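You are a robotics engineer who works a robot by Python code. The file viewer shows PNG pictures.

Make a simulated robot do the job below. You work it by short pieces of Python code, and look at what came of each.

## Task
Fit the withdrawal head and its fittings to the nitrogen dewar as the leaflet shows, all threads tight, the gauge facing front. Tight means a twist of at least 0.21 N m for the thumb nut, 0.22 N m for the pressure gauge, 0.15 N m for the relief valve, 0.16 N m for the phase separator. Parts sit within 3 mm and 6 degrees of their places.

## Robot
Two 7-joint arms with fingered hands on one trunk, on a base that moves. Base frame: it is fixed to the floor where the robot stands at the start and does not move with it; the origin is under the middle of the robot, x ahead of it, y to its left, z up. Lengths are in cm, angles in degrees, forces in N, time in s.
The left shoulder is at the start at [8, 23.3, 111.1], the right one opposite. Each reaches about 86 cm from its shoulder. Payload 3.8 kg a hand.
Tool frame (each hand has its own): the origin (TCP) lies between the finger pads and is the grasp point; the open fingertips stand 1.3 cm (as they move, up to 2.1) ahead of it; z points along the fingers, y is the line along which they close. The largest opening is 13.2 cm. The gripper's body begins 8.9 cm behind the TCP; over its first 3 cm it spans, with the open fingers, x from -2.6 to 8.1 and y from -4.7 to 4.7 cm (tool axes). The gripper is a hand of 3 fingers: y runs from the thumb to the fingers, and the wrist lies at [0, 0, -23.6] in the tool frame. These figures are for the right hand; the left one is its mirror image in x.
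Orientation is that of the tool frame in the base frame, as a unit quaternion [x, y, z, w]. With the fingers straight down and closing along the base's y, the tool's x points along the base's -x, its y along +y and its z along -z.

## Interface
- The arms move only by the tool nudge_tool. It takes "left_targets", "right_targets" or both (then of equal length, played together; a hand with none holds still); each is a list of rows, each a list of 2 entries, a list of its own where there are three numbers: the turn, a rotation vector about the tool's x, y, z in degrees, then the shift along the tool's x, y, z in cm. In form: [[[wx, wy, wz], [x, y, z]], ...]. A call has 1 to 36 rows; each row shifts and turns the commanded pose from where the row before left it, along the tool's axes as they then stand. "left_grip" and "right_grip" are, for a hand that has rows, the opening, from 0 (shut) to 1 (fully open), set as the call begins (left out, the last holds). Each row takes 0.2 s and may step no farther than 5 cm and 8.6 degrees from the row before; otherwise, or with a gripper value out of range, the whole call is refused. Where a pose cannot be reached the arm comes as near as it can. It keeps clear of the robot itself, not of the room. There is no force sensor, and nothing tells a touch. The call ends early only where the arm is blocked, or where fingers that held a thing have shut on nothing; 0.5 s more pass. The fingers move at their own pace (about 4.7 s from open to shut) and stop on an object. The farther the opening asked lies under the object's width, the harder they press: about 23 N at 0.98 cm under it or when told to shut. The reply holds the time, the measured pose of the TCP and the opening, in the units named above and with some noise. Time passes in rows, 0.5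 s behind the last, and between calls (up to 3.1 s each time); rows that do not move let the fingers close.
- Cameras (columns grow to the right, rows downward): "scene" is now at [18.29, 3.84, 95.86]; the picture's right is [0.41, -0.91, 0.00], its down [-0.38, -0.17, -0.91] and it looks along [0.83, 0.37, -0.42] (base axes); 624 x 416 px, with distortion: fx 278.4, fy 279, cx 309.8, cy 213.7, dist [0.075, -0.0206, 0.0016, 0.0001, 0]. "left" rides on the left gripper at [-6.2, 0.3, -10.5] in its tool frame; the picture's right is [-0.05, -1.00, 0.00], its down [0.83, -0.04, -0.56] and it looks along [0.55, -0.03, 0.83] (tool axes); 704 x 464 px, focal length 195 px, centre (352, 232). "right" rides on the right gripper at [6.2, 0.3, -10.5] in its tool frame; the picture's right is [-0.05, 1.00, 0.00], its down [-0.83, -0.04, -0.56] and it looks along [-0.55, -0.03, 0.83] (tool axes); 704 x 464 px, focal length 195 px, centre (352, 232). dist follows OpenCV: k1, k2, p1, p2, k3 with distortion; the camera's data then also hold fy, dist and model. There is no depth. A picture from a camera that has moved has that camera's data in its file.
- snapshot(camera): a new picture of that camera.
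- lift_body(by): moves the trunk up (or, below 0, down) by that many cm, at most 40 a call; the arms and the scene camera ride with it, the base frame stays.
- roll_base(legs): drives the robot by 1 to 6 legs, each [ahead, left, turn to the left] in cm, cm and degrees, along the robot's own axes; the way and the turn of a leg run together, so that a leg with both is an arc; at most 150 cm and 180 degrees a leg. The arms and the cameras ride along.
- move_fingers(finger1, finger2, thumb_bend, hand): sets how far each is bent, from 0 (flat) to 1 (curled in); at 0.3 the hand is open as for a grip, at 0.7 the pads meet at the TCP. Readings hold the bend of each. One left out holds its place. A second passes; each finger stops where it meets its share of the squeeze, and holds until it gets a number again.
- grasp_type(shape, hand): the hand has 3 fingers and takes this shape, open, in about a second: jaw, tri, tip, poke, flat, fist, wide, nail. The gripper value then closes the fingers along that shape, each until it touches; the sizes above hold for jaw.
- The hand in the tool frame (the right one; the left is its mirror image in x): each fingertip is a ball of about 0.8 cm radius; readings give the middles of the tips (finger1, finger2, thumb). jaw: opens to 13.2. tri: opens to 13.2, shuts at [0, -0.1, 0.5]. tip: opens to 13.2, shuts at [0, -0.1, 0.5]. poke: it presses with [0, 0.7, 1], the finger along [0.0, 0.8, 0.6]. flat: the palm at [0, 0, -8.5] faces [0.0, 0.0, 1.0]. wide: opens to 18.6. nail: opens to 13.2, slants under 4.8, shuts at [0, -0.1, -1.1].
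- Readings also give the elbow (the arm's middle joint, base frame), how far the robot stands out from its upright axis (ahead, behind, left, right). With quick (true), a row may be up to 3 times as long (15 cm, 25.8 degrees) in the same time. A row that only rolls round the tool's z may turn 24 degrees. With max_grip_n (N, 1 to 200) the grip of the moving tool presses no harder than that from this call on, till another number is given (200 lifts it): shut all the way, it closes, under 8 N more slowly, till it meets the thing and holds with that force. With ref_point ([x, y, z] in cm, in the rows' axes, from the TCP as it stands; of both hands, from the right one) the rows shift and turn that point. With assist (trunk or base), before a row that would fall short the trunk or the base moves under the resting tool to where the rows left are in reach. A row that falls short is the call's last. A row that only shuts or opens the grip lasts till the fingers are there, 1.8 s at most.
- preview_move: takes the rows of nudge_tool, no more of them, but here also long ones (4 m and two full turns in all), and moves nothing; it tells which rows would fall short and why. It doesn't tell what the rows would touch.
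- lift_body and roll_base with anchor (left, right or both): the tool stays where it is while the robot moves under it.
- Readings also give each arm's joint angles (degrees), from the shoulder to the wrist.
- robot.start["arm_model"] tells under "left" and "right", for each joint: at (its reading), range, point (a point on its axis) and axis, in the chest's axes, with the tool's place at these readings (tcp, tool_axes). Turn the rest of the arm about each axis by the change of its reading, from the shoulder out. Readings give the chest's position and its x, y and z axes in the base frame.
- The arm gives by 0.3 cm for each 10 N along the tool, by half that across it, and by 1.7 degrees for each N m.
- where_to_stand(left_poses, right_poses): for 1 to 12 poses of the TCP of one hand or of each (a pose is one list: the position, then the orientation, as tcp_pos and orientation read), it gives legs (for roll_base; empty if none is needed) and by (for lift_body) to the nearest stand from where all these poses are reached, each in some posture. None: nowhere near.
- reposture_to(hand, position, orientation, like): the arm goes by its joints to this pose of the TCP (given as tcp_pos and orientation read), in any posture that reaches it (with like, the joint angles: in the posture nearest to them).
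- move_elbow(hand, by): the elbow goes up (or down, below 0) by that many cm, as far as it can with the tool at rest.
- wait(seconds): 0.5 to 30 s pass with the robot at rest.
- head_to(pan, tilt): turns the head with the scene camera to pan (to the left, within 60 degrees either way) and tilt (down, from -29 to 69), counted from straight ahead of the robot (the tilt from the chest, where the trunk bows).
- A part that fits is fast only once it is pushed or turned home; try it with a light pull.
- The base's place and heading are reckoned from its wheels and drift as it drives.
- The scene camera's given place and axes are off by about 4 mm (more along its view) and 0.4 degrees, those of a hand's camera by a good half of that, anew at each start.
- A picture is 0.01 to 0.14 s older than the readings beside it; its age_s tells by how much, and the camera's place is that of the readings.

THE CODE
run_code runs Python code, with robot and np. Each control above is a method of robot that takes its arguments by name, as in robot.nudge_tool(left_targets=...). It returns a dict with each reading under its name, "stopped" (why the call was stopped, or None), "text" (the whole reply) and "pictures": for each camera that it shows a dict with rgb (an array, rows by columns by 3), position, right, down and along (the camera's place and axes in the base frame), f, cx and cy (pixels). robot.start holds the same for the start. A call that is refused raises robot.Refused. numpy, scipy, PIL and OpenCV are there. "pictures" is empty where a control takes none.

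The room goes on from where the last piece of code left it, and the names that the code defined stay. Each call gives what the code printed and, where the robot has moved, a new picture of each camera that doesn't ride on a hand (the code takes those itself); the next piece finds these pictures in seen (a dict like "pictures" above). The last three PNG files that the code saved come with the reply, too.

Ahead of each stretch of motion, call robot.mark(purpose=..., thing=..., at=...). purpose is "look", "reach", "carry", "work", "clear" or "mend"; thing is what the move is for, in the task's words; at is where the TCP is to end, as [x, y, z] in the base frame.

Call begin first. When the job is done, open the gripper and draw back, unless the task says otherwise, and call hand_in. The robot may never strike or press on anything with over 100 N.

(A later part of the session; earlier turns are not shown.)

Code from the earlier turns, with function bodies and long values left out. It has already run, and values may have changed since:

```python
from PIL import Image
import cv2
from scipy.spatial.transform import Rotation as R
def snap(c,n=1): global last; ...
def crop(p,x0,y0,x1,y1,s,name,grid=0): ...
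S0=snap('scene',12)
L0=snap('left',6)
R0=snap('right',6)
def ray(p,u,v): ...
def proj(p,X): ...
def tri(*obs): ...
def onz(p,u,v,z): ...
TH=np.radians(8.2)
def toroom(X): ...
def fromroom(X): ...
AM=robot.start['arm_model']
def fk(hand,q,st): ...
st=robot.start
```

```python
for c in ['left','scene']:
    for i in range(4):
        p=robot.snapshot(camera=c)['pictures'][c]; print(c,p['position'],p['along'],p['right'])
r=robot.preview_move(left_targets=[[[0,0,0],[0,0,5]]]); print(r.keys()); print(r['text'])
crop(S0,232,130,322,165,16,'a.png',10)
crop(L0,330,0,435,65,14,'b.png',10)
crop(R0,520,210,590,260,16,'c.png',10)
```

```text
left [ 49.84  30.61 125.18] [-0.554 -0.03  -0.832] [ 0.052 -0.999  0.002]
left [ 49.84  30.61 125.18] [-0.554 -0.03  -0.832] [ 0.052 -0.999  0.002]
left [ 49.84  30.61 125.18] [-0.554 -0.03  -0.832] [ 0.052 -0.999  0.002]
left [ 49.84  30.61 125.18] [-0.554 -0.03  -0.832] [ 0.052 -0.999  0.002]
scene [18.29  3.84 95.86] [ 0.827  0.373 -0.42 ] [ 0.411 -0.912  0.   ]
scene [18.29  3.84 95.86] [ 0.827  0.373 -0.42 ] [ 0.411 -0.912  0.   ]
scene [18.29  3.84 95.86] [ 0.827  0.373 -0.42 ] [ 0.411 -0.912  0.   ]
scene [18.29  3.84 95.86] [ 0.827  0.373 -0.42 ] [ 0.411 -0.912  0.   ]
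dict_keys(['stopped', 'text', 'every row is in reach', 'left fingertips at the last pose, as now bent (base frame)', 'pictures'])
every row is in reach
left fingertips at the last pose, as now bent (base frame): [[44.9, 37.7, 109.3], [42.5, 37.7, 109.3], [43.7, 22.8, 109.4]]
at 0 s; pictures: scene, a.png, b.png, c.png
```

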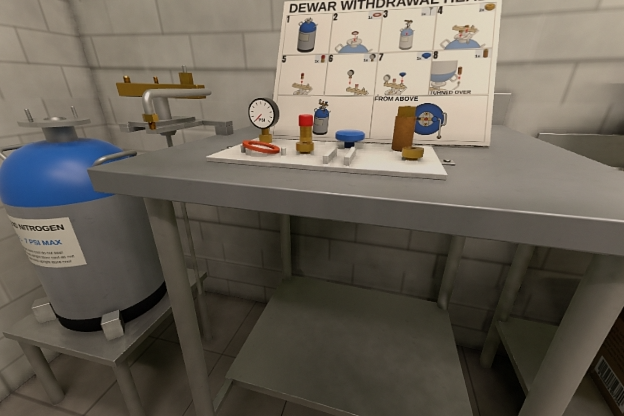

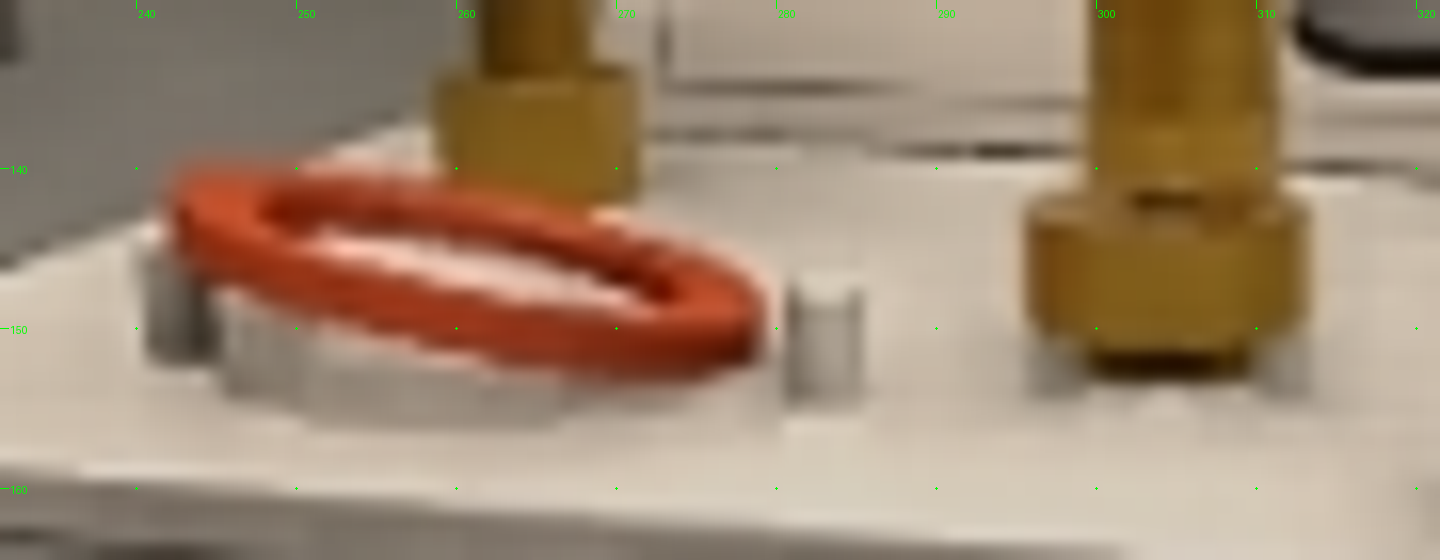

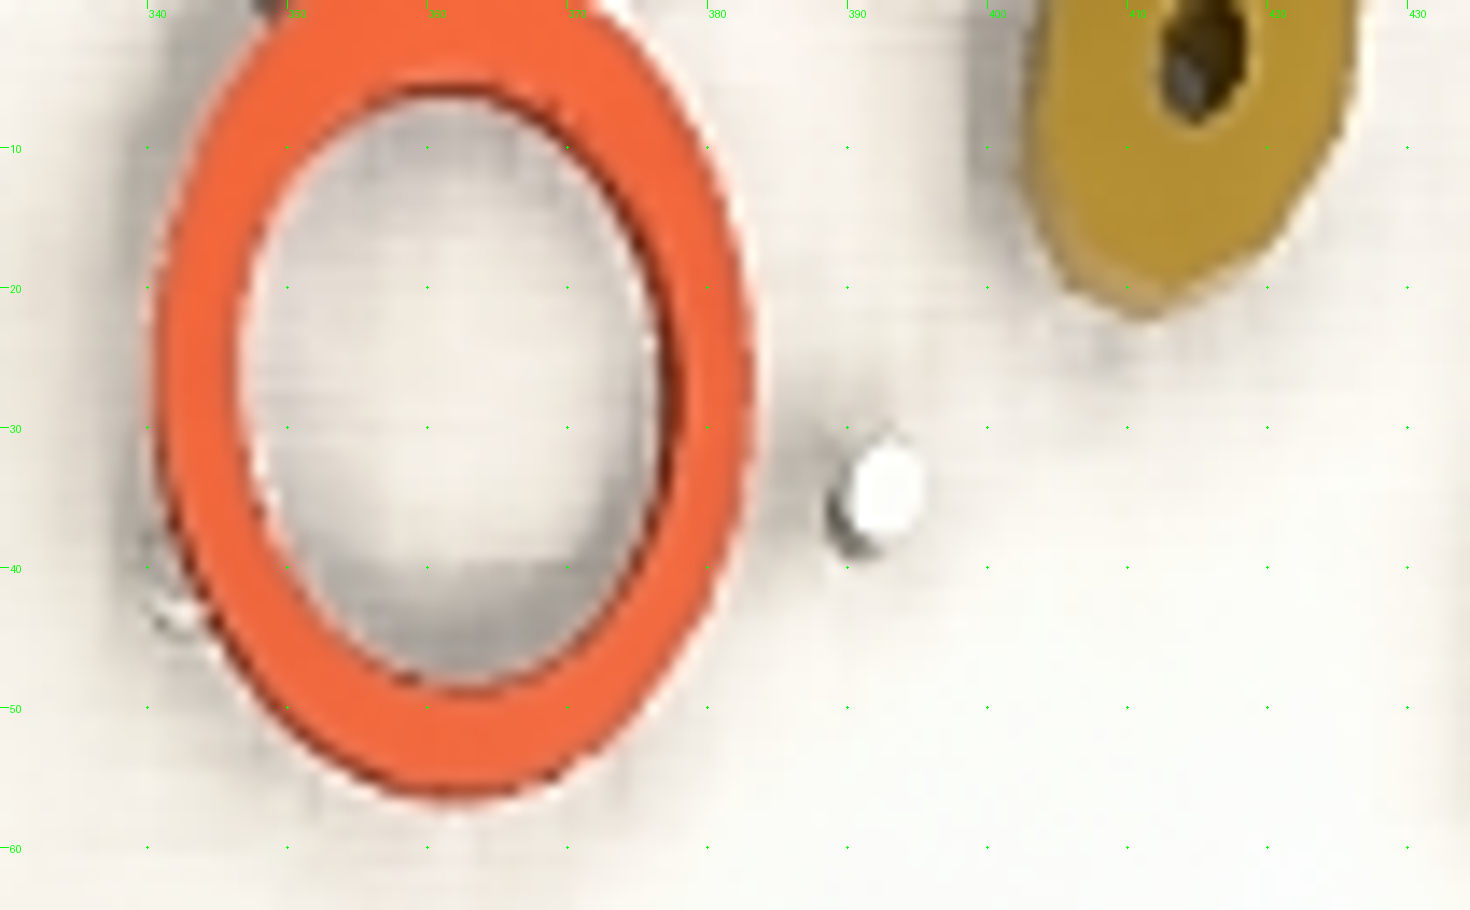

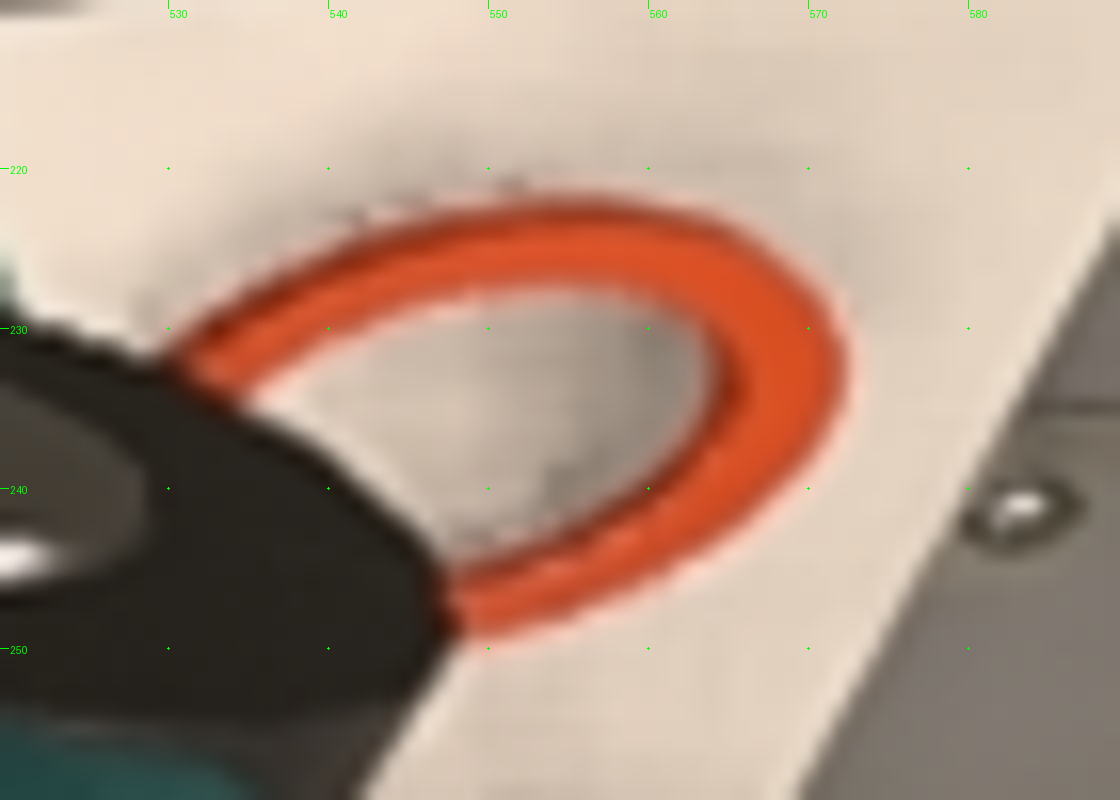

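```python
ST=dict(robot.start); LOG=[]
CMD={h:(np.array(ST[h+'_tcp_pos'],float),R.from_quat(ST[h+'_orientation'])) for h in ['left','right']}
def upd(r):
    for k,v in r.items():
        if k not in('pictures',): ST[k]=v
    if r.get('stopped'): print('STOPPED:',r['stopped'])
    return r
def meas(h): return np.array(ST[h+'_tcp_pos'],float),R.from_quat(ST[h+'_orientation'])
def sync(h=None):
    for k in ([h] if h else ['left','right']): CMD[k]=meas(k)
def show(h):
    p,Q=meas(h);M=Q.as_matrix()
    print(f"t={ST['t']} {h} pos",p,'y',M[:,1],'z',M[:,2],'w',ST[h+'_gripper_width'],'q',ST[h+'_joint angles'],'elb',ST[h+'_elbow'])
    print('   tips',ST[h+'_fingertips'],'bend',ST[h+'_bend'],'err',(p-CMD[h][0]).round(2),(Q*CMD[h][1].inv()).as_rotvec(degrees=True).round(2))
def ori(y,z):
    z=np.array(z,float);z/=np.linalg.norm(z);y=np.array(y,float);y=y-z*(y@z);y/=np.linalg.norm(y)
    return R.from_matrix(np.stack([np.cross(y,z),y,z],1))
def down(az):
    a=np.radians(az);return ori([np.cos(a),np.sin(a),0],[0,0,-1])
def plan(start,wps,step=3.5,ang=7.5,n=None,ease=True,smooth=0):
    P=[start[0]]+[np.array(w[0],float) for w in wps];Q=[start[1]]
    for w in wps: Q.append(w[1] if w[1] is not None else Q[-1])
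    rv=[(Q[i].inv()*Q[i+1]).as_rotvec() for i in range(len(wps))]
    L=np.array([max(np.linalg.norm(P[i+1]-P[i])/step,np.degrees(np.linalg.norm(rv[i]))/ang,1e-6) for i in range(len(wps))])
    S=np.r_[0,np.cumsum(L)];tot=S[-1]
    if n is None: n=int(np.ceil(tot+(1 if ease and tot>2 else 0)-1e-9))
    n=max(n,1)
    w=np.ones(n)
    if ease and n>=tot+1-1e-6 and n>2: w[0]=w[-1]=0.5
    s=np.cumsum(w)/w.sum()*tot
    out=[]
    for x in s:
        i=min(np.searchsorted(S,x-1e-9)-1,len(L)-1);i=max(i,0);f=(x-S[i])/L[i]
        out.append([P[i]+f*(P[i+1]-P[i]),Q[i]*R.from_rotvec(rv[i]*f)])
    for k in range(smooth):
        pp=[start[0]]+[o[0] for o in out]
        for i in range(n-1): out[i][0]=(pp[i]+2*pp[i+1]+pp[i+2])/4
    return out
def torows(start,poses):
    rows=[];p,Q=start
    for p2,Q2 in poses:
        rows.append([(Q.inv()*Q2).as_rotvec(degrees=True).tolist(),Q.inv().apply(p2-p).tolist()]);p,Q=p2,Q2
    return rows
def run(h,poses,grip=None,**kw):
    rows=torows(CMD[h],poses)
    for i in range(0,len(rows),36):
        a={h+'_targets':rows[i:i+36]}
        if grip is not None and i==0:a[h+'_grip']=grip
        r=upd(robot.nudge_tool(**a,**kw))
        if r['stopped']: print(r['text']);sync(h);return r
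    CMD[h]=(np.array(poses[-1][0]),poses[-1][1]);return r
def go(h,wps,grip=None,step=3.5,ang=7.5,n=None,smooth=0,**kw):
    r=run(h,plan(CMD[h],wps,step,ang,n,smooth=smooth),grip,**kw);show(h);return r
def prev(h,wps,start=None):
    rows=torows(CMD[h],[(np.array(w[0],float),w[1]) for w in wps]);r=robot.preview_move(**{h+'_targets':rows});print(r['text']);return r
PICS={}
def pic(c,name,n=4):
    p=snap(c,n);p['cam']=c;p['st']={k:v for k,v in ST.items() if k not in('pictures','text','arm_model')};PICS[name]=p;return p
def full(p,name,s=2):
    crop(p,0,0,p['rgb'].shape[1],p['rgb'].shape[0],s,name,50)
for nm,p,c in[('S0',S0,'scene'),('L0',L0,'left'),('R0',R0,'right')]:
    p['cam']=c;p['st']={k:v for k,v in ST.items() if k not in('pictures','text','arm_model')};PICS[nm]=p
wp=[([57.5,30,98],down(188))]
r=prev('left',wp+[([58.2,30.2,87],down(188))])
if 'every row is in reach' in r:
    robot.mark(purpose='reach',thing='gasket',at=[58.2,30.2,87])
    r=go('left',wp,grip=0.6)
    print(r['text'])
    L1=pic('left','L1');S1=pic('scene','S1');full(L1,'a.png')
```

```text
every row is in reach
left fingertips at the last pose, as now bent (base frame): [[50.6, 30.3, 86.4], [51.0, 27.9, 86.4], [65.6, 31.2, 86.5]]
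t=3.5 left pos [57.46 29.85 98.09] y [-0.99  -0.141  0.006] z [-0.005 -0.003 -1.   ] w 7.87 q [123.5, 73.4, -89.2, 80.9, -72.3, 91.3, 41.7] elb [31.04, 43.9, 120.19]
   tips [[-1.27, 4.83, 0.62], [1.22, 4.8, 0.55], [0.02, -4.84, 0.4]] bend [0.46, 0.46, 0.47] err [-0.04 -0.15  0.09] [-0.18  0.31  0.11]
t: 3.5
left_tcp_pos: [57.46, 29.85, 98.09]
left_orientation: [0.755, -0.655, -0.001, 0.003]
left_gripper_width: 7.87
left_shape: jaw
left_bend: [0.46, 0.46, 0.47]
left_fingertips: [[-1.27, 4.83, 0.62], [1.22, 4.8, 0.55], [0.02, -4.84, 0.4]]
left_joint angles: [123.5, 73.4, -89.2, 80.9, -72.3, 91.3, 41.7]
left_elbow: [31.04, 43.9, 120.19]
right_tcp_pos: [43.89, -2.34, 102.8]
right_orientation: [0.0, 1.0, 0.0, 0.0]
right_gripper_width: 13.2
right_shape: jaw
right_bend: [0.3, 0.3, 0.3]
right_fingertips: [[1.22, 7.45, 0.48], [-1.17, 7.43, 0.51], [0.04, -7.48, 0.37]]
right_joint angles: [112.6, 39.0, -48.1, 100.0, 98.1, -115.2, -2.0]
right_elbow: [39.93, -28.81, 113.37]
left joints allow a turn about the tool's z of: [210.0, -130.0]
trunk travel left (down, up): [-39.5, 8.7]
robot x, y, heading: [0.42, 0.04, -0.0]
stands out: [65.2, 28.0, 51.5, 35.5]
chest position: [3.6, -0.11, 109.46]
chest axes: [[0.9093, 0.0, -0.4161], [0.0, 1.0, -0.0001], [0.4161, 0.0001, 0.9093]]
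head pan, tilt: [24.2, 24.8]
at 4 s; pictures: scene, a.png
```

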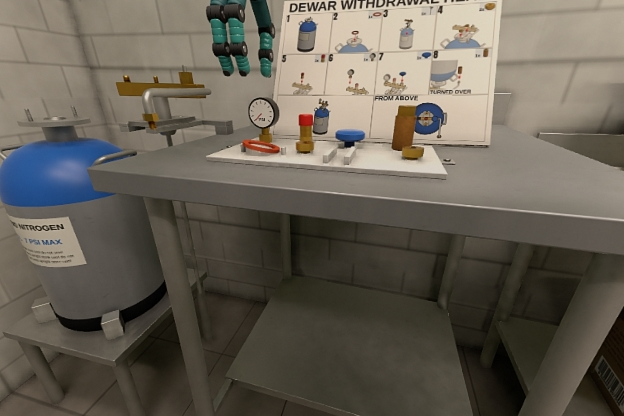

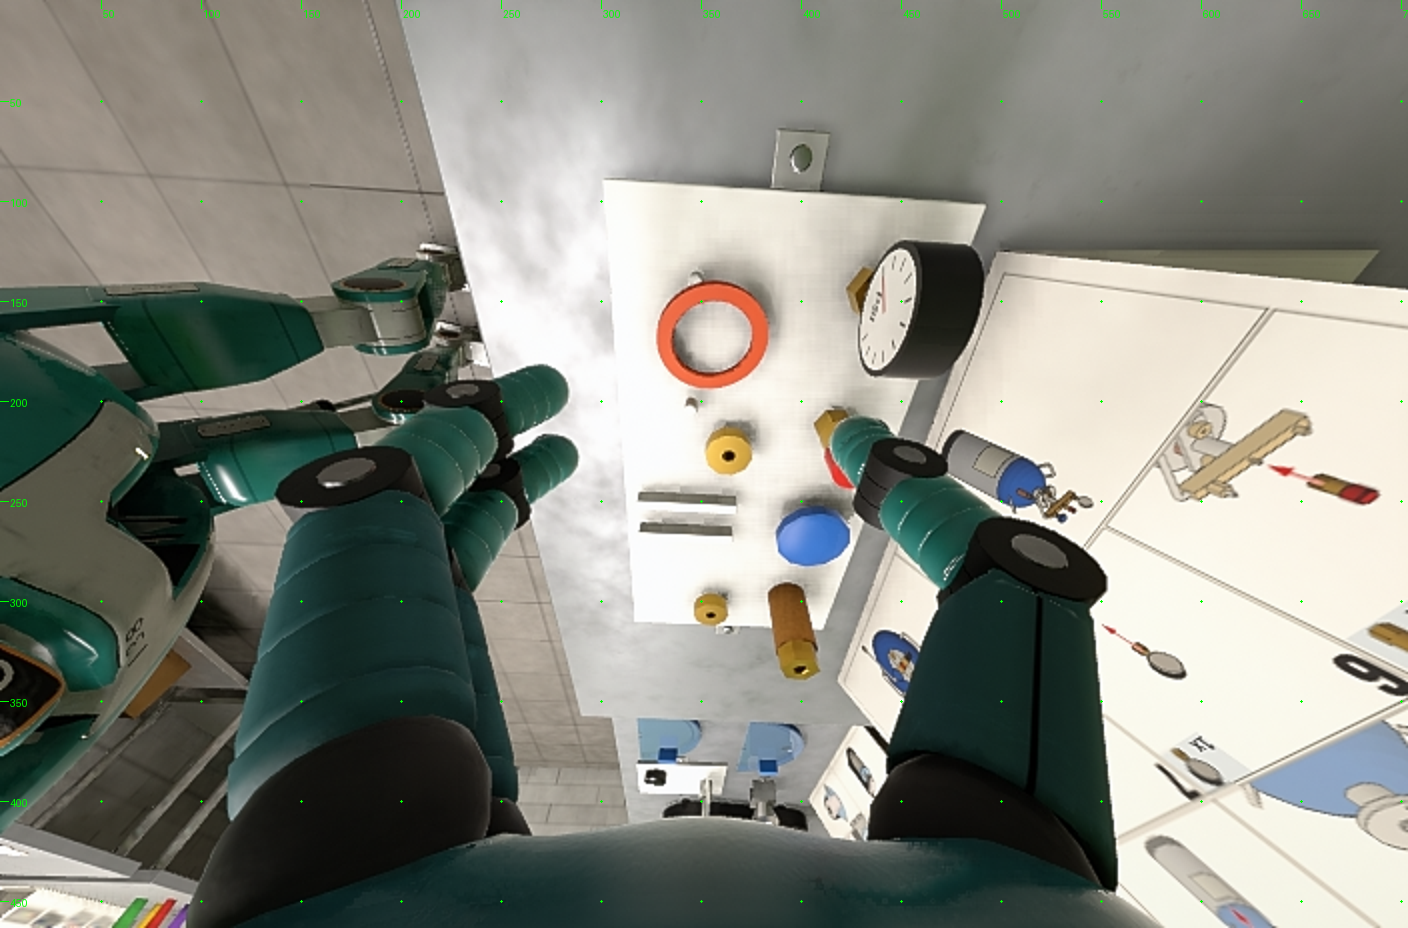

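```python
R1=pic('right','R1')
crop(L1,290,55,510,215,7,'a.png',10)
crop(L1,290,195,470,365,7,'b.png',10)
crop(S1,195,0,295,90,12,'c.png',10)
def tipsW(h,st=None):
    st=st or ST
    return R.from_quat(st[h+'_orientation']).apply(st[h+'_fingertips'])+st[h+'_tcp_pos']
print(proj(S1,tipsW('left')),proj(L1,tipsW('left')),proj(R1,tipsW('left')))
print(S1['position'],S1['along'],L1['position'])
```

```text
[[232.5    67.626]
 [249.781  66.955]
 [270.8    69.497]] [[272.736 195.576]
 [279.298 231.086]
 [428.576 223.553]] [[669.247 253.24 ]
 [642.795 257.413]
 [608.576 311.158]]
[18.29  3.84 95.79] [ 0.827  0.373 -0.42 ] [ 56.27  35.96 108.3 ]
at 4 s; pictures: a.png, b.png, c.png
```

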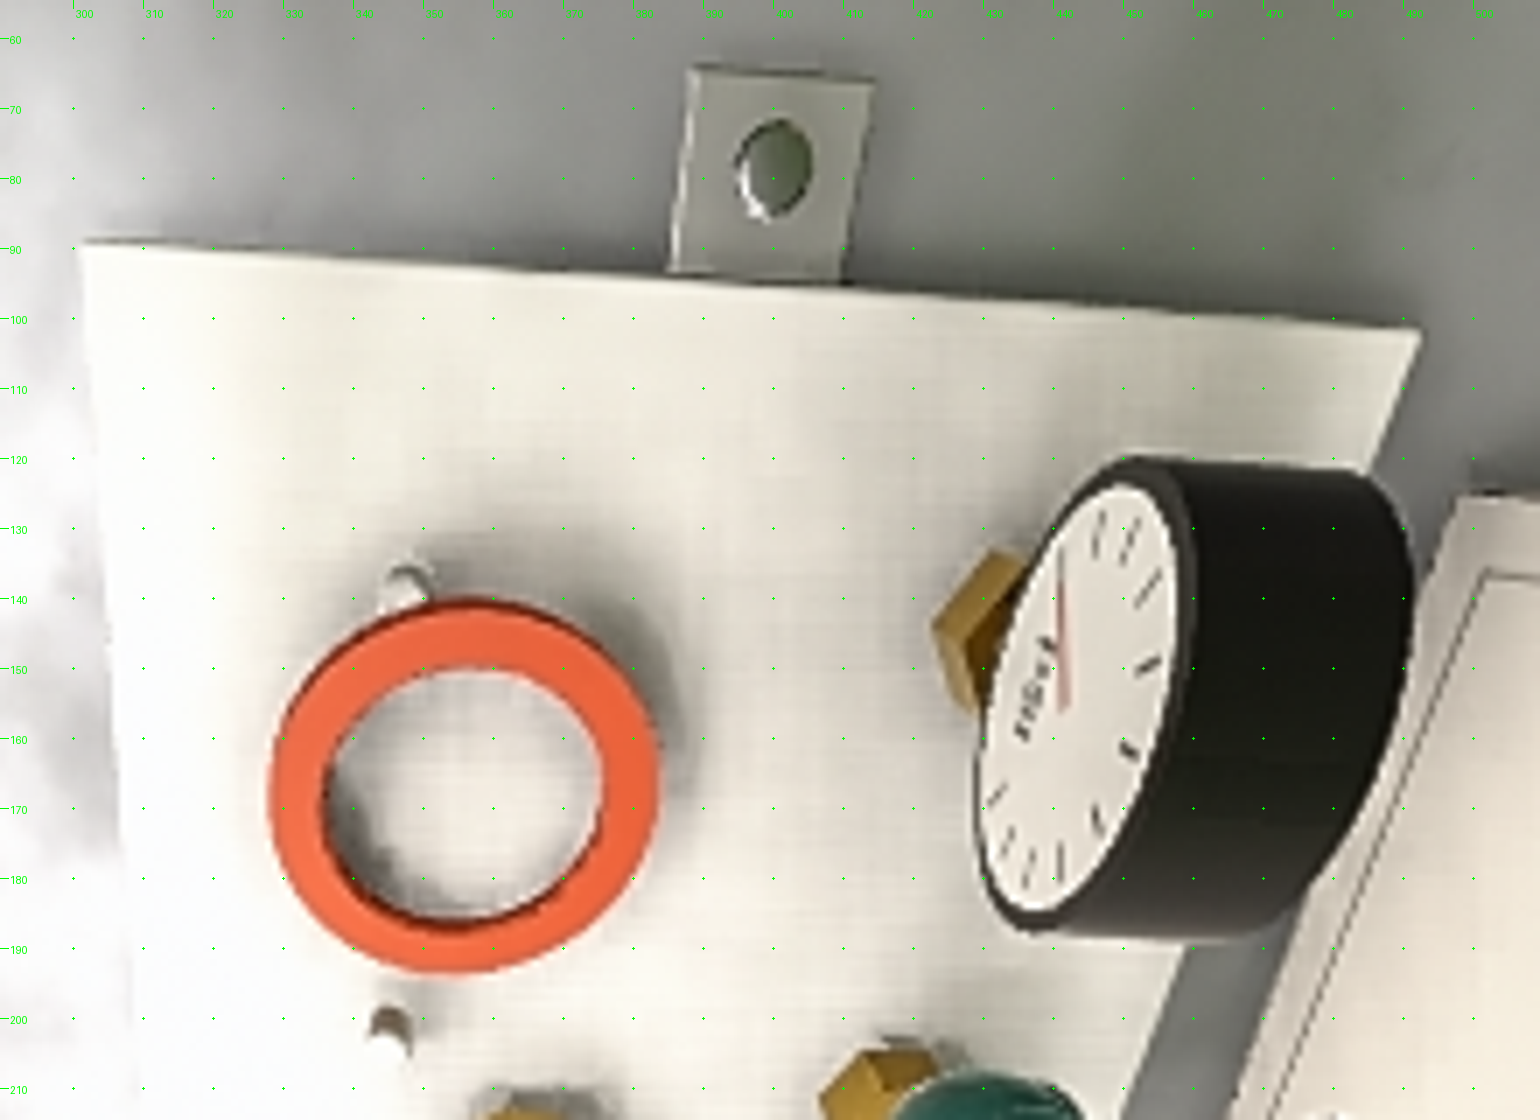

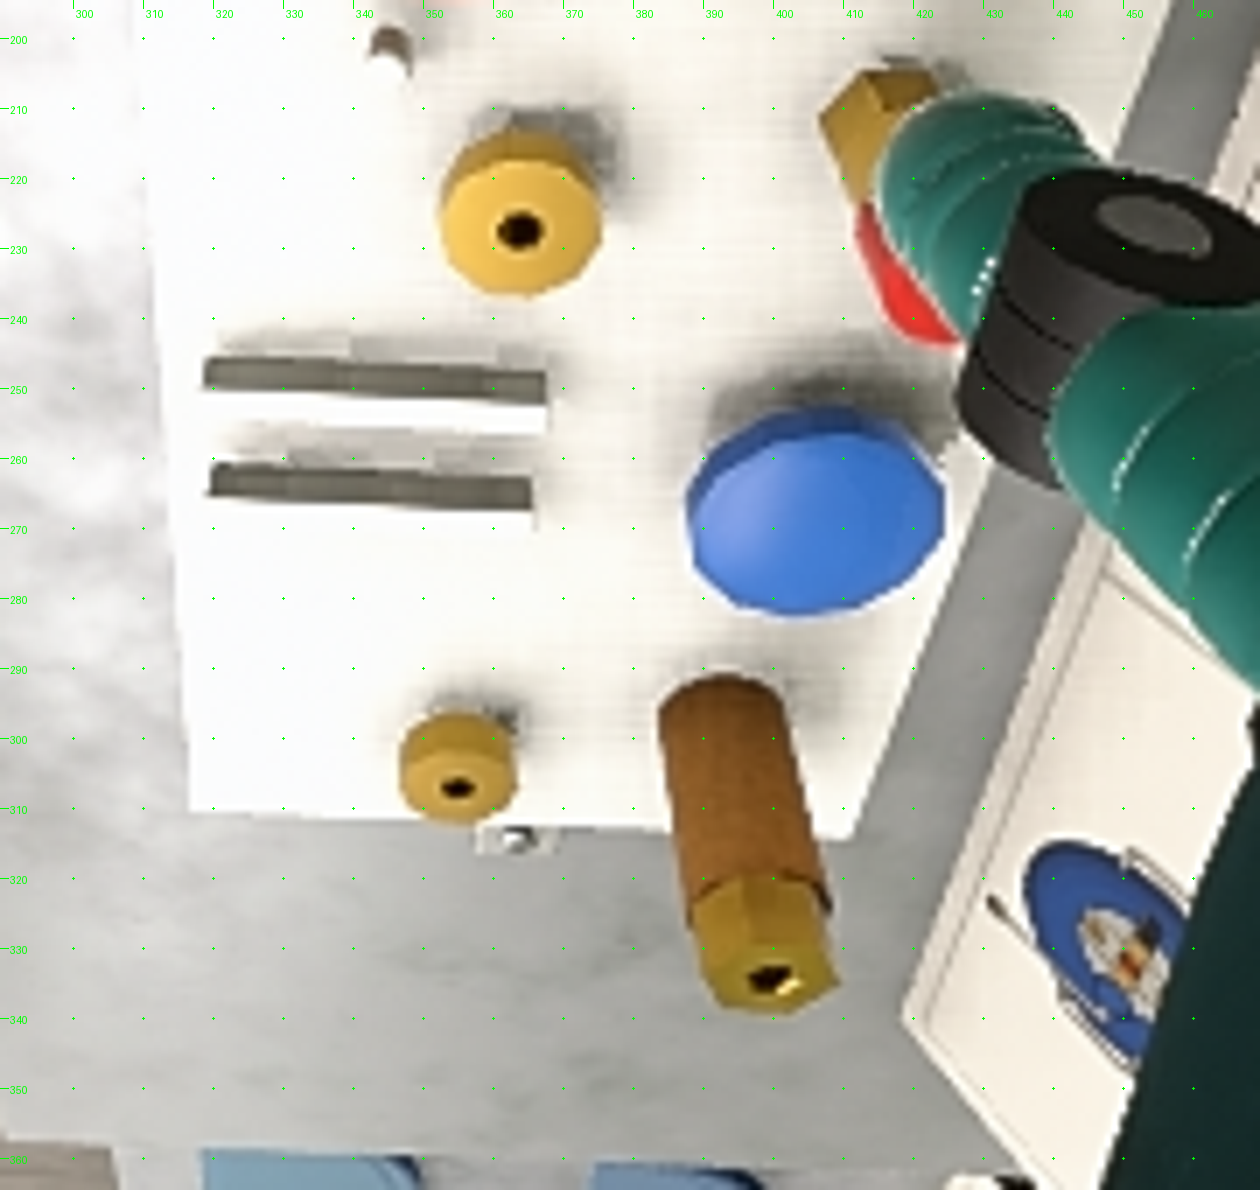

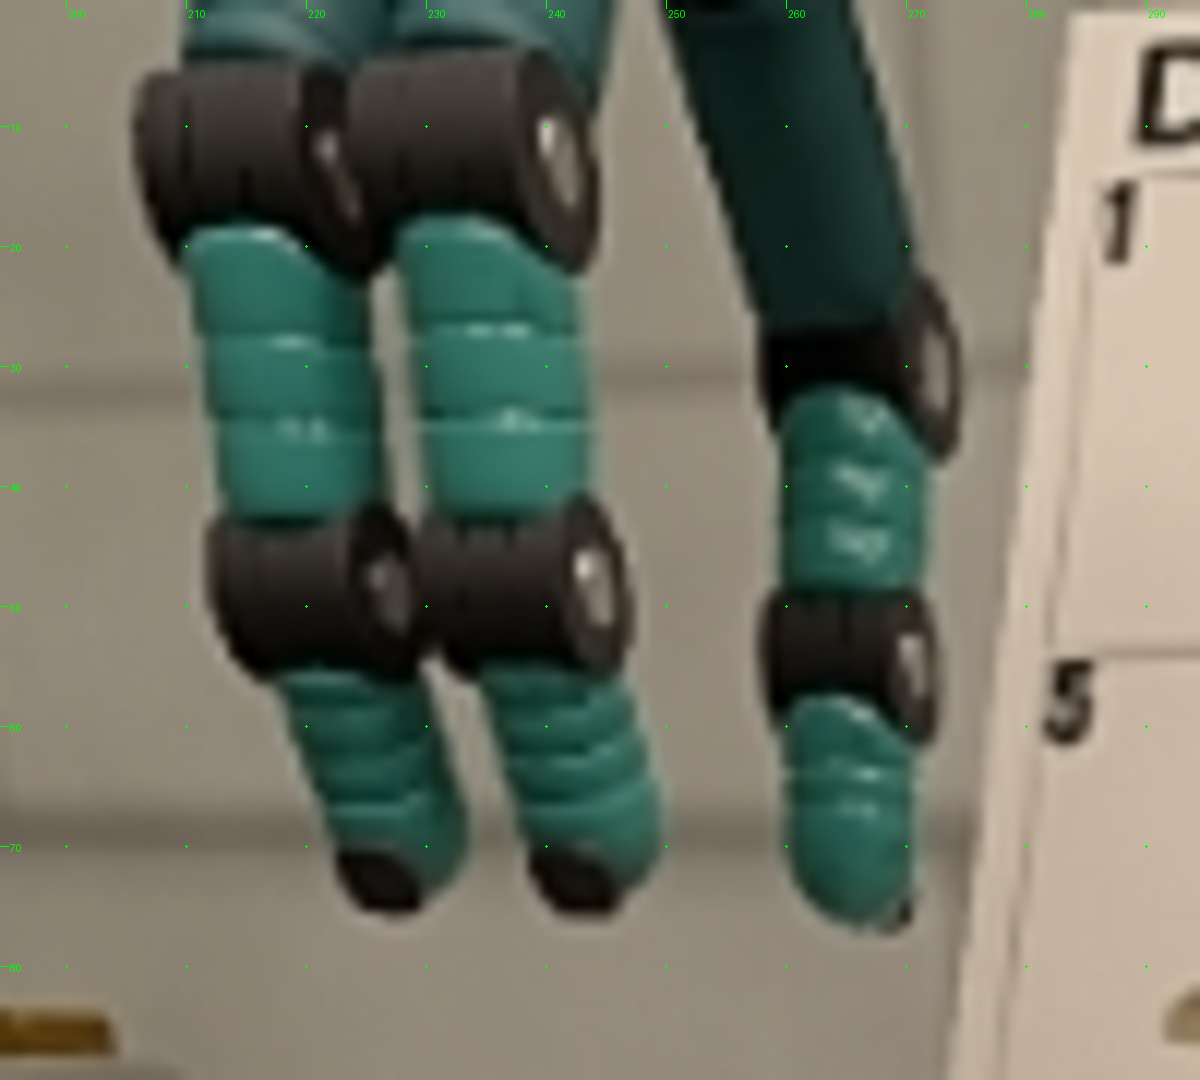

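```python
from PIL import ImageDraw
def view(p,box,s,name,curves=(),pts=(),grid=10):
    x0,y0,x1,y1=[int(v) for v in box]
    crop(p,x0,y0,x1,y1,s,name,grid)
    im=Image.open(name);d=ImageDraw.Draw(im)
    cols=[(255,0,255),(0,255,255),(255,255,0),(255,0,0),(0,0,255)]
    for i,c in enumerate(curves):
        uv=(proj(p,c)-[x0,y0]+0.5)*s; d.line([tuple(v) for v in uv],fill=cols[i%5],width=1)
    for X in pts:
        u,v=((proj(p,X)-[x0,y0]+0.5)*s)[0]; d.line([(u-5,v),(u+5,v)],fill=(255,0,255));d.line([(u,v-5),(u,v+5)],fill=(255,0,255))
    im.save(name);return im
def circ(c,r,n=(0,0,1),N=48,ph=0):
    n=np.array(n,float);n/=np.linalg.norm(n);a=np.array([1.,0,0]) if abs(n[0])<0.9 else np.array([0,1.,0]);a=a-n*(a@n);a/=np.linalg.norm(a);b=np.cross(n,a)
    t=np.linspace(0,2*np.pi,N+1)[:,None]+ph;return np.array(c,float)+r*(np.cos(t)*a+np.sin(t)*b)
def ball(p,c,r=0.8): return circ(c,r,np.array(c)-p['position'])
view(L1,(235,170,460,265),7,'a.png',[ball(L1,t) for t in tipsW('left')],tipsW('left'))
view(R1,(200,175,505,250),5,'b.png',[ball(R1,t) for t in tipsW('right')],tipsW('right'))
view(R1,(570,210,704,340),8,'c.png',[ball(R1,t) for t in tipsW('left')],tipsW('left'))
print(proj(R1,tipsW('right')))
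```

```text
[[475.25  195.645]
 [463.99  228.963]
 [236.355 224.444]]
at 4 s; pictures: a.png, b.png, c.png
```

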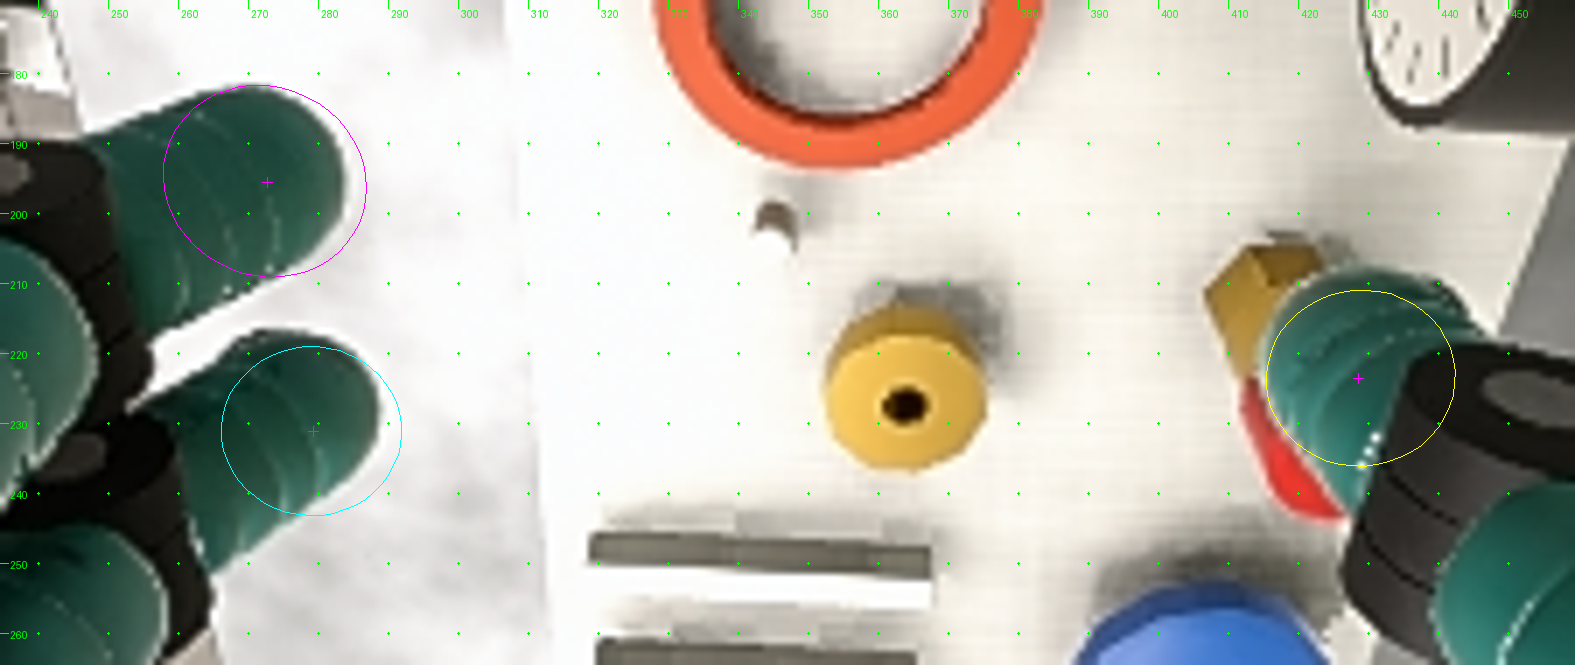

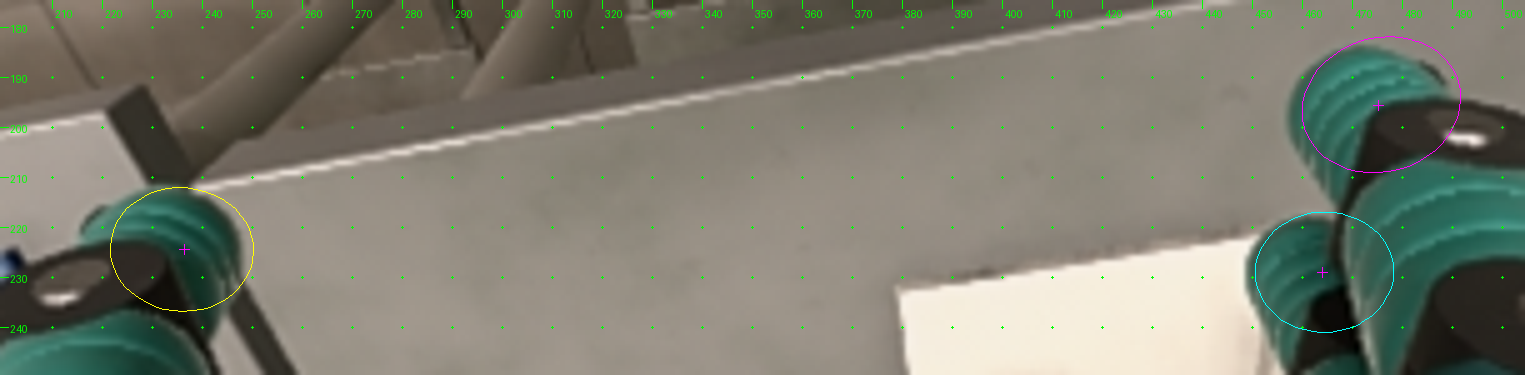

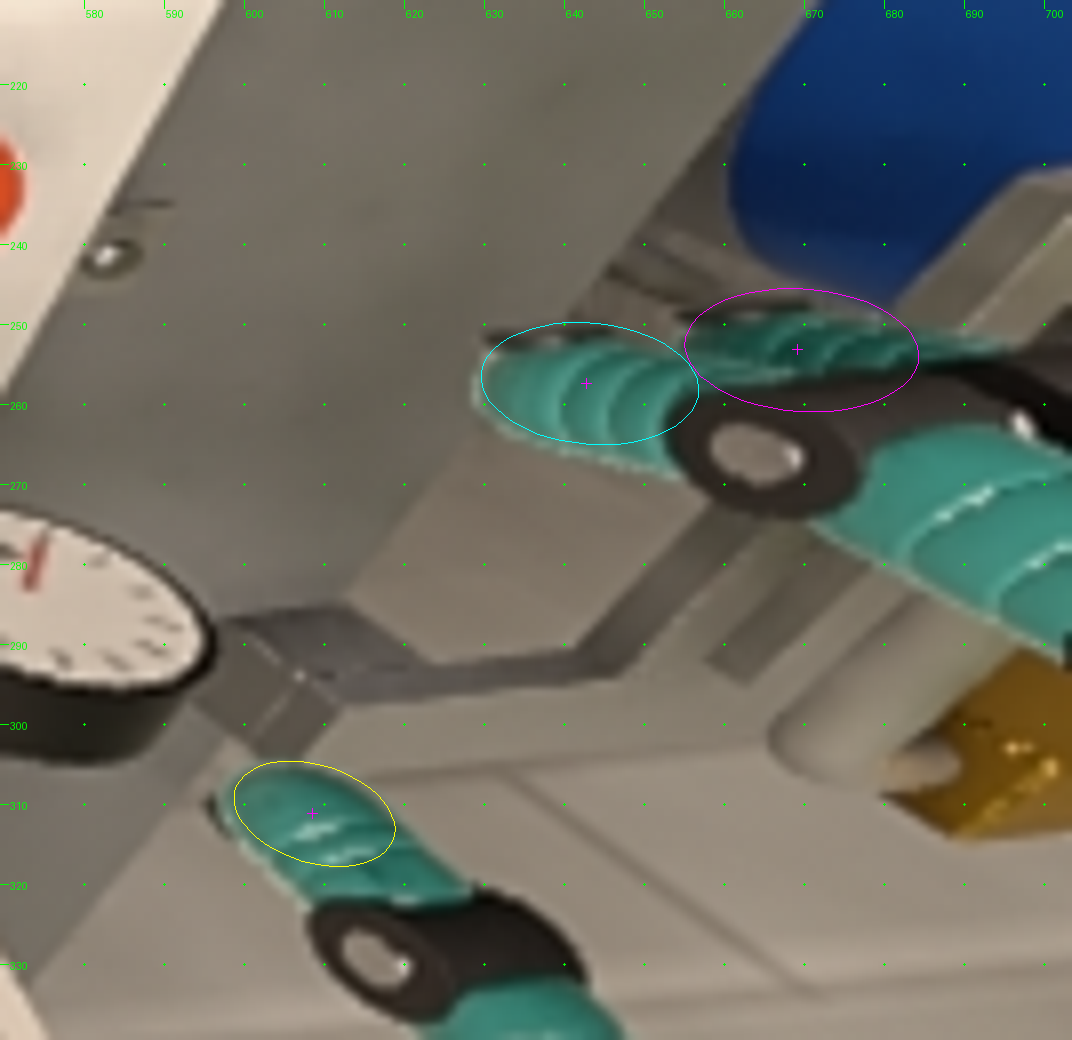

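```python
from scipy.optimize import least_squares
OBS={ 'trayFL':dict(S0=(205.7,156),L0=(321.5,83.3),R0=(603,197.5),L1=(301,89.2)),
'trayFR':dict(S0=(446.5,174.2),L0=(544.5,59),R0=(379,232.3),L1=(316.5,310.4)),
'trayBR':dict(L1=(411,314),R0=(388.5,299.5),S0=(431.5,146)),
'trayBL':dict(L1=(492.4,102)),
'tableFL':dict(S0=(86.5,169.3),L0=(262,143.5)),
'nutR':dict(S0=(412.7,147.3),R0=(405.7,266),L1=(355,307)),
'nutL':dict(S0=(304.5,142),L0=(415.4,3.5),L1=(363.7,227.4)),
'sep':dict(S0=(407.3,105.8),R0=(422.5,313),L1=(400,334.3)),
'gaugeC':dict(S0=(260.7,113.5),R0=(573.3,283),L1=(441.6,156)),
'pinR':dict(S0=(283,147.5),L0=(393,34.3),L1=(345,204.8)),
'leafBR':dict(S0=(490,146),R0=(348.3,314.6),L1=(418.3,340)),
}
TIPS=[('L1','left',0,270,195.8),('L1','left',1,276.2,229),('L1','left',2,427.8,220.8),
('R1','right',0,472.3,197.2),('R1','right',1,462,229.5),('R1','right',2,233.6,224.8),('R1','left',1,641.5,258.8),('R1','left',2,607,312),
('S1','left',0,227.4,68.6),('S1','left',1,243.6,68.7),('S1','left',2,265.3,71)]
CONS=[lambda X:[(X[k][2]-X['trayFL'][2])/0.02 for k in('trayFR','trayBR','trayBL')]+[(X['nutL'][2]-X['nutR'][2])/0.05]]
CAL={c:np.zeros(6) for c in['scene','left','right']};PN={};PTS={'trayBL':np.array([70,38.5,85.5])};STAND={0:np.zeros(3)};CUR=0
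for p in PICS.values(): p.setdefault('stand',0)
def corr(p,cal=None,pn=None,sd=None):
    # corrected camera (in the odometry frame of its stand unless sd is given)
    cal=CAL[p['cam']] if cal is None else cal
    if pn is not None: cal=cal+pn
    M=np.stack([p['right'],p['down'],p['along']],1);U,_,V=np.linalg.svd(M);M=U@V
    pos=p['position']+M@cal[:3];M=M@R.from_rotvec(np.radians(cal[3:])).as_matrix()
    if sd is not None:
        b=np.r_[p['st']['robot x, y, heading'][:2],0];Z=R.from_euler('z',sd[2],degrees=True).as_matrix()
        pos=Z@(pos-b)+b+np.r_[sd[:2],0];M=Z@M
    q=dict(p);q.update(position=pos,right=M[:,0],down=M[:,1],along=M[:,2])
    if p['cam']!='scene': q['cx']=p['cx']-.5;q['cy']=p['cy']-.5
    return q
def BA(verbose=True):
    names=sorted({n for o in OBS.values() for n in o}|{t[0] for t in TIPS});pts=list(OBS);cams=list(CAL)
    stands=sorted({PICS[n]['stand'] for n in names}-{0})
    for s in stands: STAND.setdefault(s,np.zeros(3))
    for k in pts:
        if k not in PTS: PTS[k]=tri(*[(corr(PICS[n],sd=STAND[PICS[n]['stand']]),*uv[:2]) for n,uv in OBS[k].items()])[0]
    x0=np.concatenate([CAL[c] for c in cams]+[PN.get(n,np.zeros(6)) for n in names]+[PTS[k] for k in pts]+[STAND[s] for s in stands])
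    def un(x):
        i=0;C={};N={};X={};S={0:np.zeros(3)}
        for c in cams:C[c]=x[i:i+6];i+=6
        for n in names:N[n]=x[i:i+6];i+=6
        for k in pts:X[k]=x[i:i+3];i+=3
        for s in stands:S[s]=x[i:i+3];i+=3
        return C,N,X,S
    per={n:[(k,o[n]) for k,o in OBS.items() if n in o] for n in names};cache={}
    tw={(n,h):tipsW(h,PICS[n]['st']) for n,h,*_ in TIPS}
    def res(x,rep=False):
        C,N,X,S=un(x);r=[]
        for n in names:
            p=PICS[n];key=(n,C[p['cam']].tobytes(),N[n].tobytes(),S[p['stand']].tobytes(),b''.join(X[k].tobytes() for k,_ in per[n]))
            if key not in cache or rep:
                rr=[]
                if per[n]:
                    q=corr(p,C[p['cam']],N[n],S[p['stand']])
                    e=proj(q,[X[k] for k,_ in per[n]])-[uv[:2] for _,uv in per[n]]
                    rr.append((e/np.array([[uv[2] if len(uv)>2 else 0.5] for _,uv in per[n]])).ravel())
                    if rep:
                        for (k,_),ee in zip(per[n],e):
                            if np.abs(ee).max()>0.9:print('  res',n,k,ee.round(1))
                for nn,h,i,u,v in TIPS:
                    if nn==n:
                        q=corr(p,C[p['cam']],N[n]);T=tw[(n,h)][i];e=proj(q,T)[0]-[u,v];sg=np.hypot(0.5,0.06*p['f']/np.linalg.norm(T-q['position']));rr.append(e/sg)
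                        if rep and np.abs(e/sg).max()>1.5:print('  tip',n,h,i,e.round(1))
                cache[key]=np.concatenate(rr)
            r.append(cache[key])
            r.append(N[n]/([.03]*3+[.08]*3 if p['cam']!='scene' else [.04]*3+[.06]*3))
        for c in cams:r.append(C[c]/([.4,.4,.6,.4,.4,.4] if c=='scene' else [.22,.22,.3,.25,.25,.25]))
        for s in stands:r.append(S[s]/[3,3,3])
        for f in CONS:r.append(np.array(f(X)))
        return np.concatenate(r)
    s=least_squares(res,x0,loss='soft_l1',f_scale=2,max_nfev=15)
    C,N,X,S=un(s.x);CAL.update(C);PN.update(N);PTS.update(X);STAND.update(S)
    sd=un(np.sqrt(np.diag(np.linalg.pinv(s.jac.T@s.jac))))
    res(s.x,True);print('cost',round(s.cost,1))
    for c in cams:print(c,C[c].round(2),'+-',sd[0][c].round(2))
    for k in stands:print('stand',k,S[k].round(2),'+-',sd[3][k].round(2))
    for k in pts:
        if verbose is True or (verbose and k in verbose):print(k,X[k].round(2),'+-',sd[2][k].round(2))
def K(n): return corr(PICS[n],pn=PN.get(n))
def KW(n): return corr(PICS[n],pn=PN.get(n),sd=STAND.get(PICS[n]['stand'],np.zeros(3)))
def pic(c,name,n=4):
    p=snap(c,n);p['cam']=c;p['stand']=CUR;p['st']={k:v for k,v in ST.items() if k not in('pictures','text','arm_model')};PICS[name]=p;return K(name)
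BA()
```

```text
tip L1 left 0 [-0.9 -3.1]
cost 17.0
scene [ 0.54 -0.13  0.39  0.31  0.24 -0.03] +- [0.19 0.17 0.12 0.21 0.22 0.14]
left [ 0.09  0.01  0.3  -0.34 -0.19 -0.13] +- [0.07 0.06 0.07 0.11 0.17 0.14]
right [ 0.12 -0.05 -0.01  0.12  0.06 -0.06] +- [0.06 0.06 0.06 0.15 0.11 0.1 ]
trayFL [51.53 35.52 85.9 ] +- [0.05 0.06 0.08]
trayFR [56.18  1.87 85.9 ] +- [0.1  0.08 0.08]
trayBR [74.05  4.42 85.9 ] +- [0.15 0.1  0.08]
trayBL [69.24 38.05 85.9 ] +- [0.1  0.08 0.09]
tableFL [41.77 47.36 84.79] +- [0.1  0.13 0.13]
nutR [62.58  6.64 87.57] +- [0.11 0.08 0.09]
nutL [60.31 22.94 87.57] +- [0.06 0.06 0.09]
sep [68.87  8.94 92.75] +- [0.11 0.08 0.08]
gaugeC [64.27 33.37 91.18] +- [0.07 0.06 0.09]
pinR [57.46 25.29 87.02] +- [0.06 0.06 0.1 ]
leafBR [79.39 -4.87 85.64] +- [0.22 0.14 0.13]
at 4 s; pictures: none, as the robot has not moved
```

```python
from scipy.spatial import ConvexHull
def contours(p,box,score,thr,up=4):
    x0,y0,x1,y1=[int(v) for v in box];sc=score(p['f64'][y0:y1,x0:x1]).astype(np.float32)
    sc=cv2.resize(sc,None,fx=up,fy=up,interpolation=cv2.INTER_CUBIC)
    cs,_=cv2.findContours((sc>thr).astype(np.uint8),cv2.RETR_LIST,cv2.CHAIN_APPROX_NONE)
    c=np.concatenate([c[::3,0] for c in cs if len(c)>40]).astype(float)
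    c=c[(c[:,0]>1)&(c[:,1]>1)&(c[:,0]<sc.shape[1]-2)&(c[:,1]<sc.shape[0]-2)]
    return (c+0.5)/up-0.5+[x0,y0]
def sdconv(poly,pts):
    e=ConvexHull(poly).equations;return (pts@e[:,:2].T+e[:,2]).max(1)
def cyl(c,r,h,n=(0,0,1),N=48,ph=0):
    n=np.array(n,float);n/=np.linalg.norm(n);return np.r_[circ(c+n*h/2,r,n,N,ph),circ(c-n*h/2,r,n,N,ph)]
red=lambda a:(a[...,0]-a[...,1])
def ringres(x,views):
    c=x[:3];n=np.array([x[3],x[4],1]);r=[]
    for q,pts in views:
        o=sdconv(proj(q,cyl(c,x[5],x[7],n)),pts);nn=n/np.linalg.norm(n)
        i=np.maximum(sdconv(proj(q,circ(c+nn*x[7]/2,x[6],n)),pts),sdconv(proj(q,circ(c-nn*x[7]/2,x[6],n)),pts))
        r.append(np.maximum(o,-i))
    return np.concatenate(r)
views=[(K('L1'),contours(L1,(320,130,395,200),red,70)),(K('L0'),contours(L0,(332,0,390,65),red,70)),(K('S0'),contours(S0,(236,136,283,158),red,55))]
s=least_squares(ringres,[58,29.7,86.7,0,-.15,2.8,2,.4],args=(views,),loss='soft_l1',f_scale=.3);G=s.x;print(G,np.std(s.fun))
n=np.array([G[3],G[4],1]);print(np.degrees(np.arctan(np.hypot(G[3],G[4]))),np.degrees(np.arctan2(G[4],G[3])))
view(K('S0'),(232,130,322,165),12,'a.png',[cyl(G[:3],G[5],G[7],n),cyl(G[:3],G[6],G[7],n)])
view(K('L1'),(310,120,400,215),10,'b.png',[cyl(G[:3],G[5],G[7],n),cyl(G[:3],G[6],G[7],n)])
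print(onz(K('L1'),347,141.5,87.0))
```

```text
[57.893 29.587 86.808  0.106 -0.182  2.968  2.224  0.414] 0.2483936473932855
11.92285023376532 -59.75520359316257
[56.45 32.19 87.  ]
at 4 s; pictures: a.png, b.png
```

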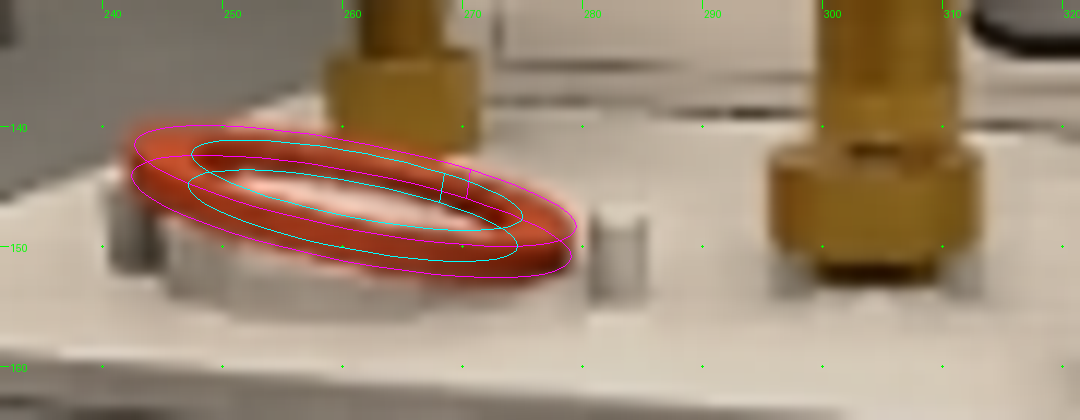

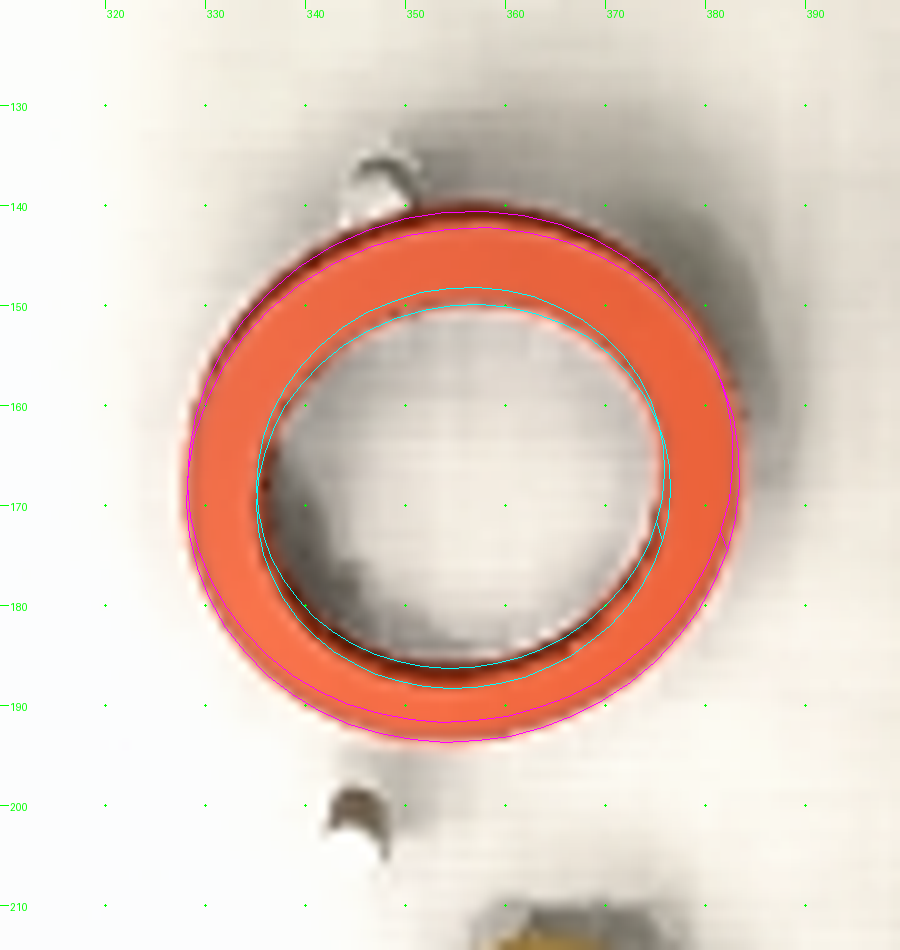

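```python
print('relief',tri((K('S0'),305.2,120),(K('L1'),423,233)))
n=np.array([G[3],G[4],1]);n/=np.linalg.norm(n)
a=np.radians(177);Qg=ori([np.cos(a),np.sin(a),0],-n)
Pg=G[:3]+n*0.88-Qg.apply([0,0.1,0])
print(Pg)
r=go('left',[(Pg+n*5,Qg),(Pg,Qg)],grip=7.2/13.2,step=2.0,ang=6)
L2=pic('left','L2');S2=pic('scene','S2')
view(L2,(200,100,520,330),4,'a.png',[cyl(G[:3],G[5],G[7],n)]+[ball(L2,t) for t in tipsW('left')],grid=20)
view(S2,(195,70,335,170),9,'b.png',[cyl(G[:3],G[5],G[7],n)]+[ball(S2,t) for t in tipsW('left')])
print(tipsW('left'))
```

```text
relief (array([66.24, 25.41, 90.32]), [0.13, 0.13])
[58.084 29.427 87.658]
t=5.3 left pos [58.08 29.34 88.06] y [-0.994  0.03   0.106] z [-0.099  0.178 -0.979] w 7.06 q [116.0, 62.8, -93.5, 76.8, -80.2, 89.8, 35.0] elb [35.35, 40.51, 115.97]
   tips [[-1.19, 4.31, 0.58], [1.22, 4.3, 0.59], [0.04, -4.38, 0.4]] bend [0.49, 0.49, 0.49] err [-0.   -0.09  0.4 ] [-0.02 -0.31  0.12]
[[53.797 30.744 88.157]
 [53.689 28.375 87.727]
 [62.392 29.239 87.196]]
at 5 s; pictures: scene, a.png, b.png
```

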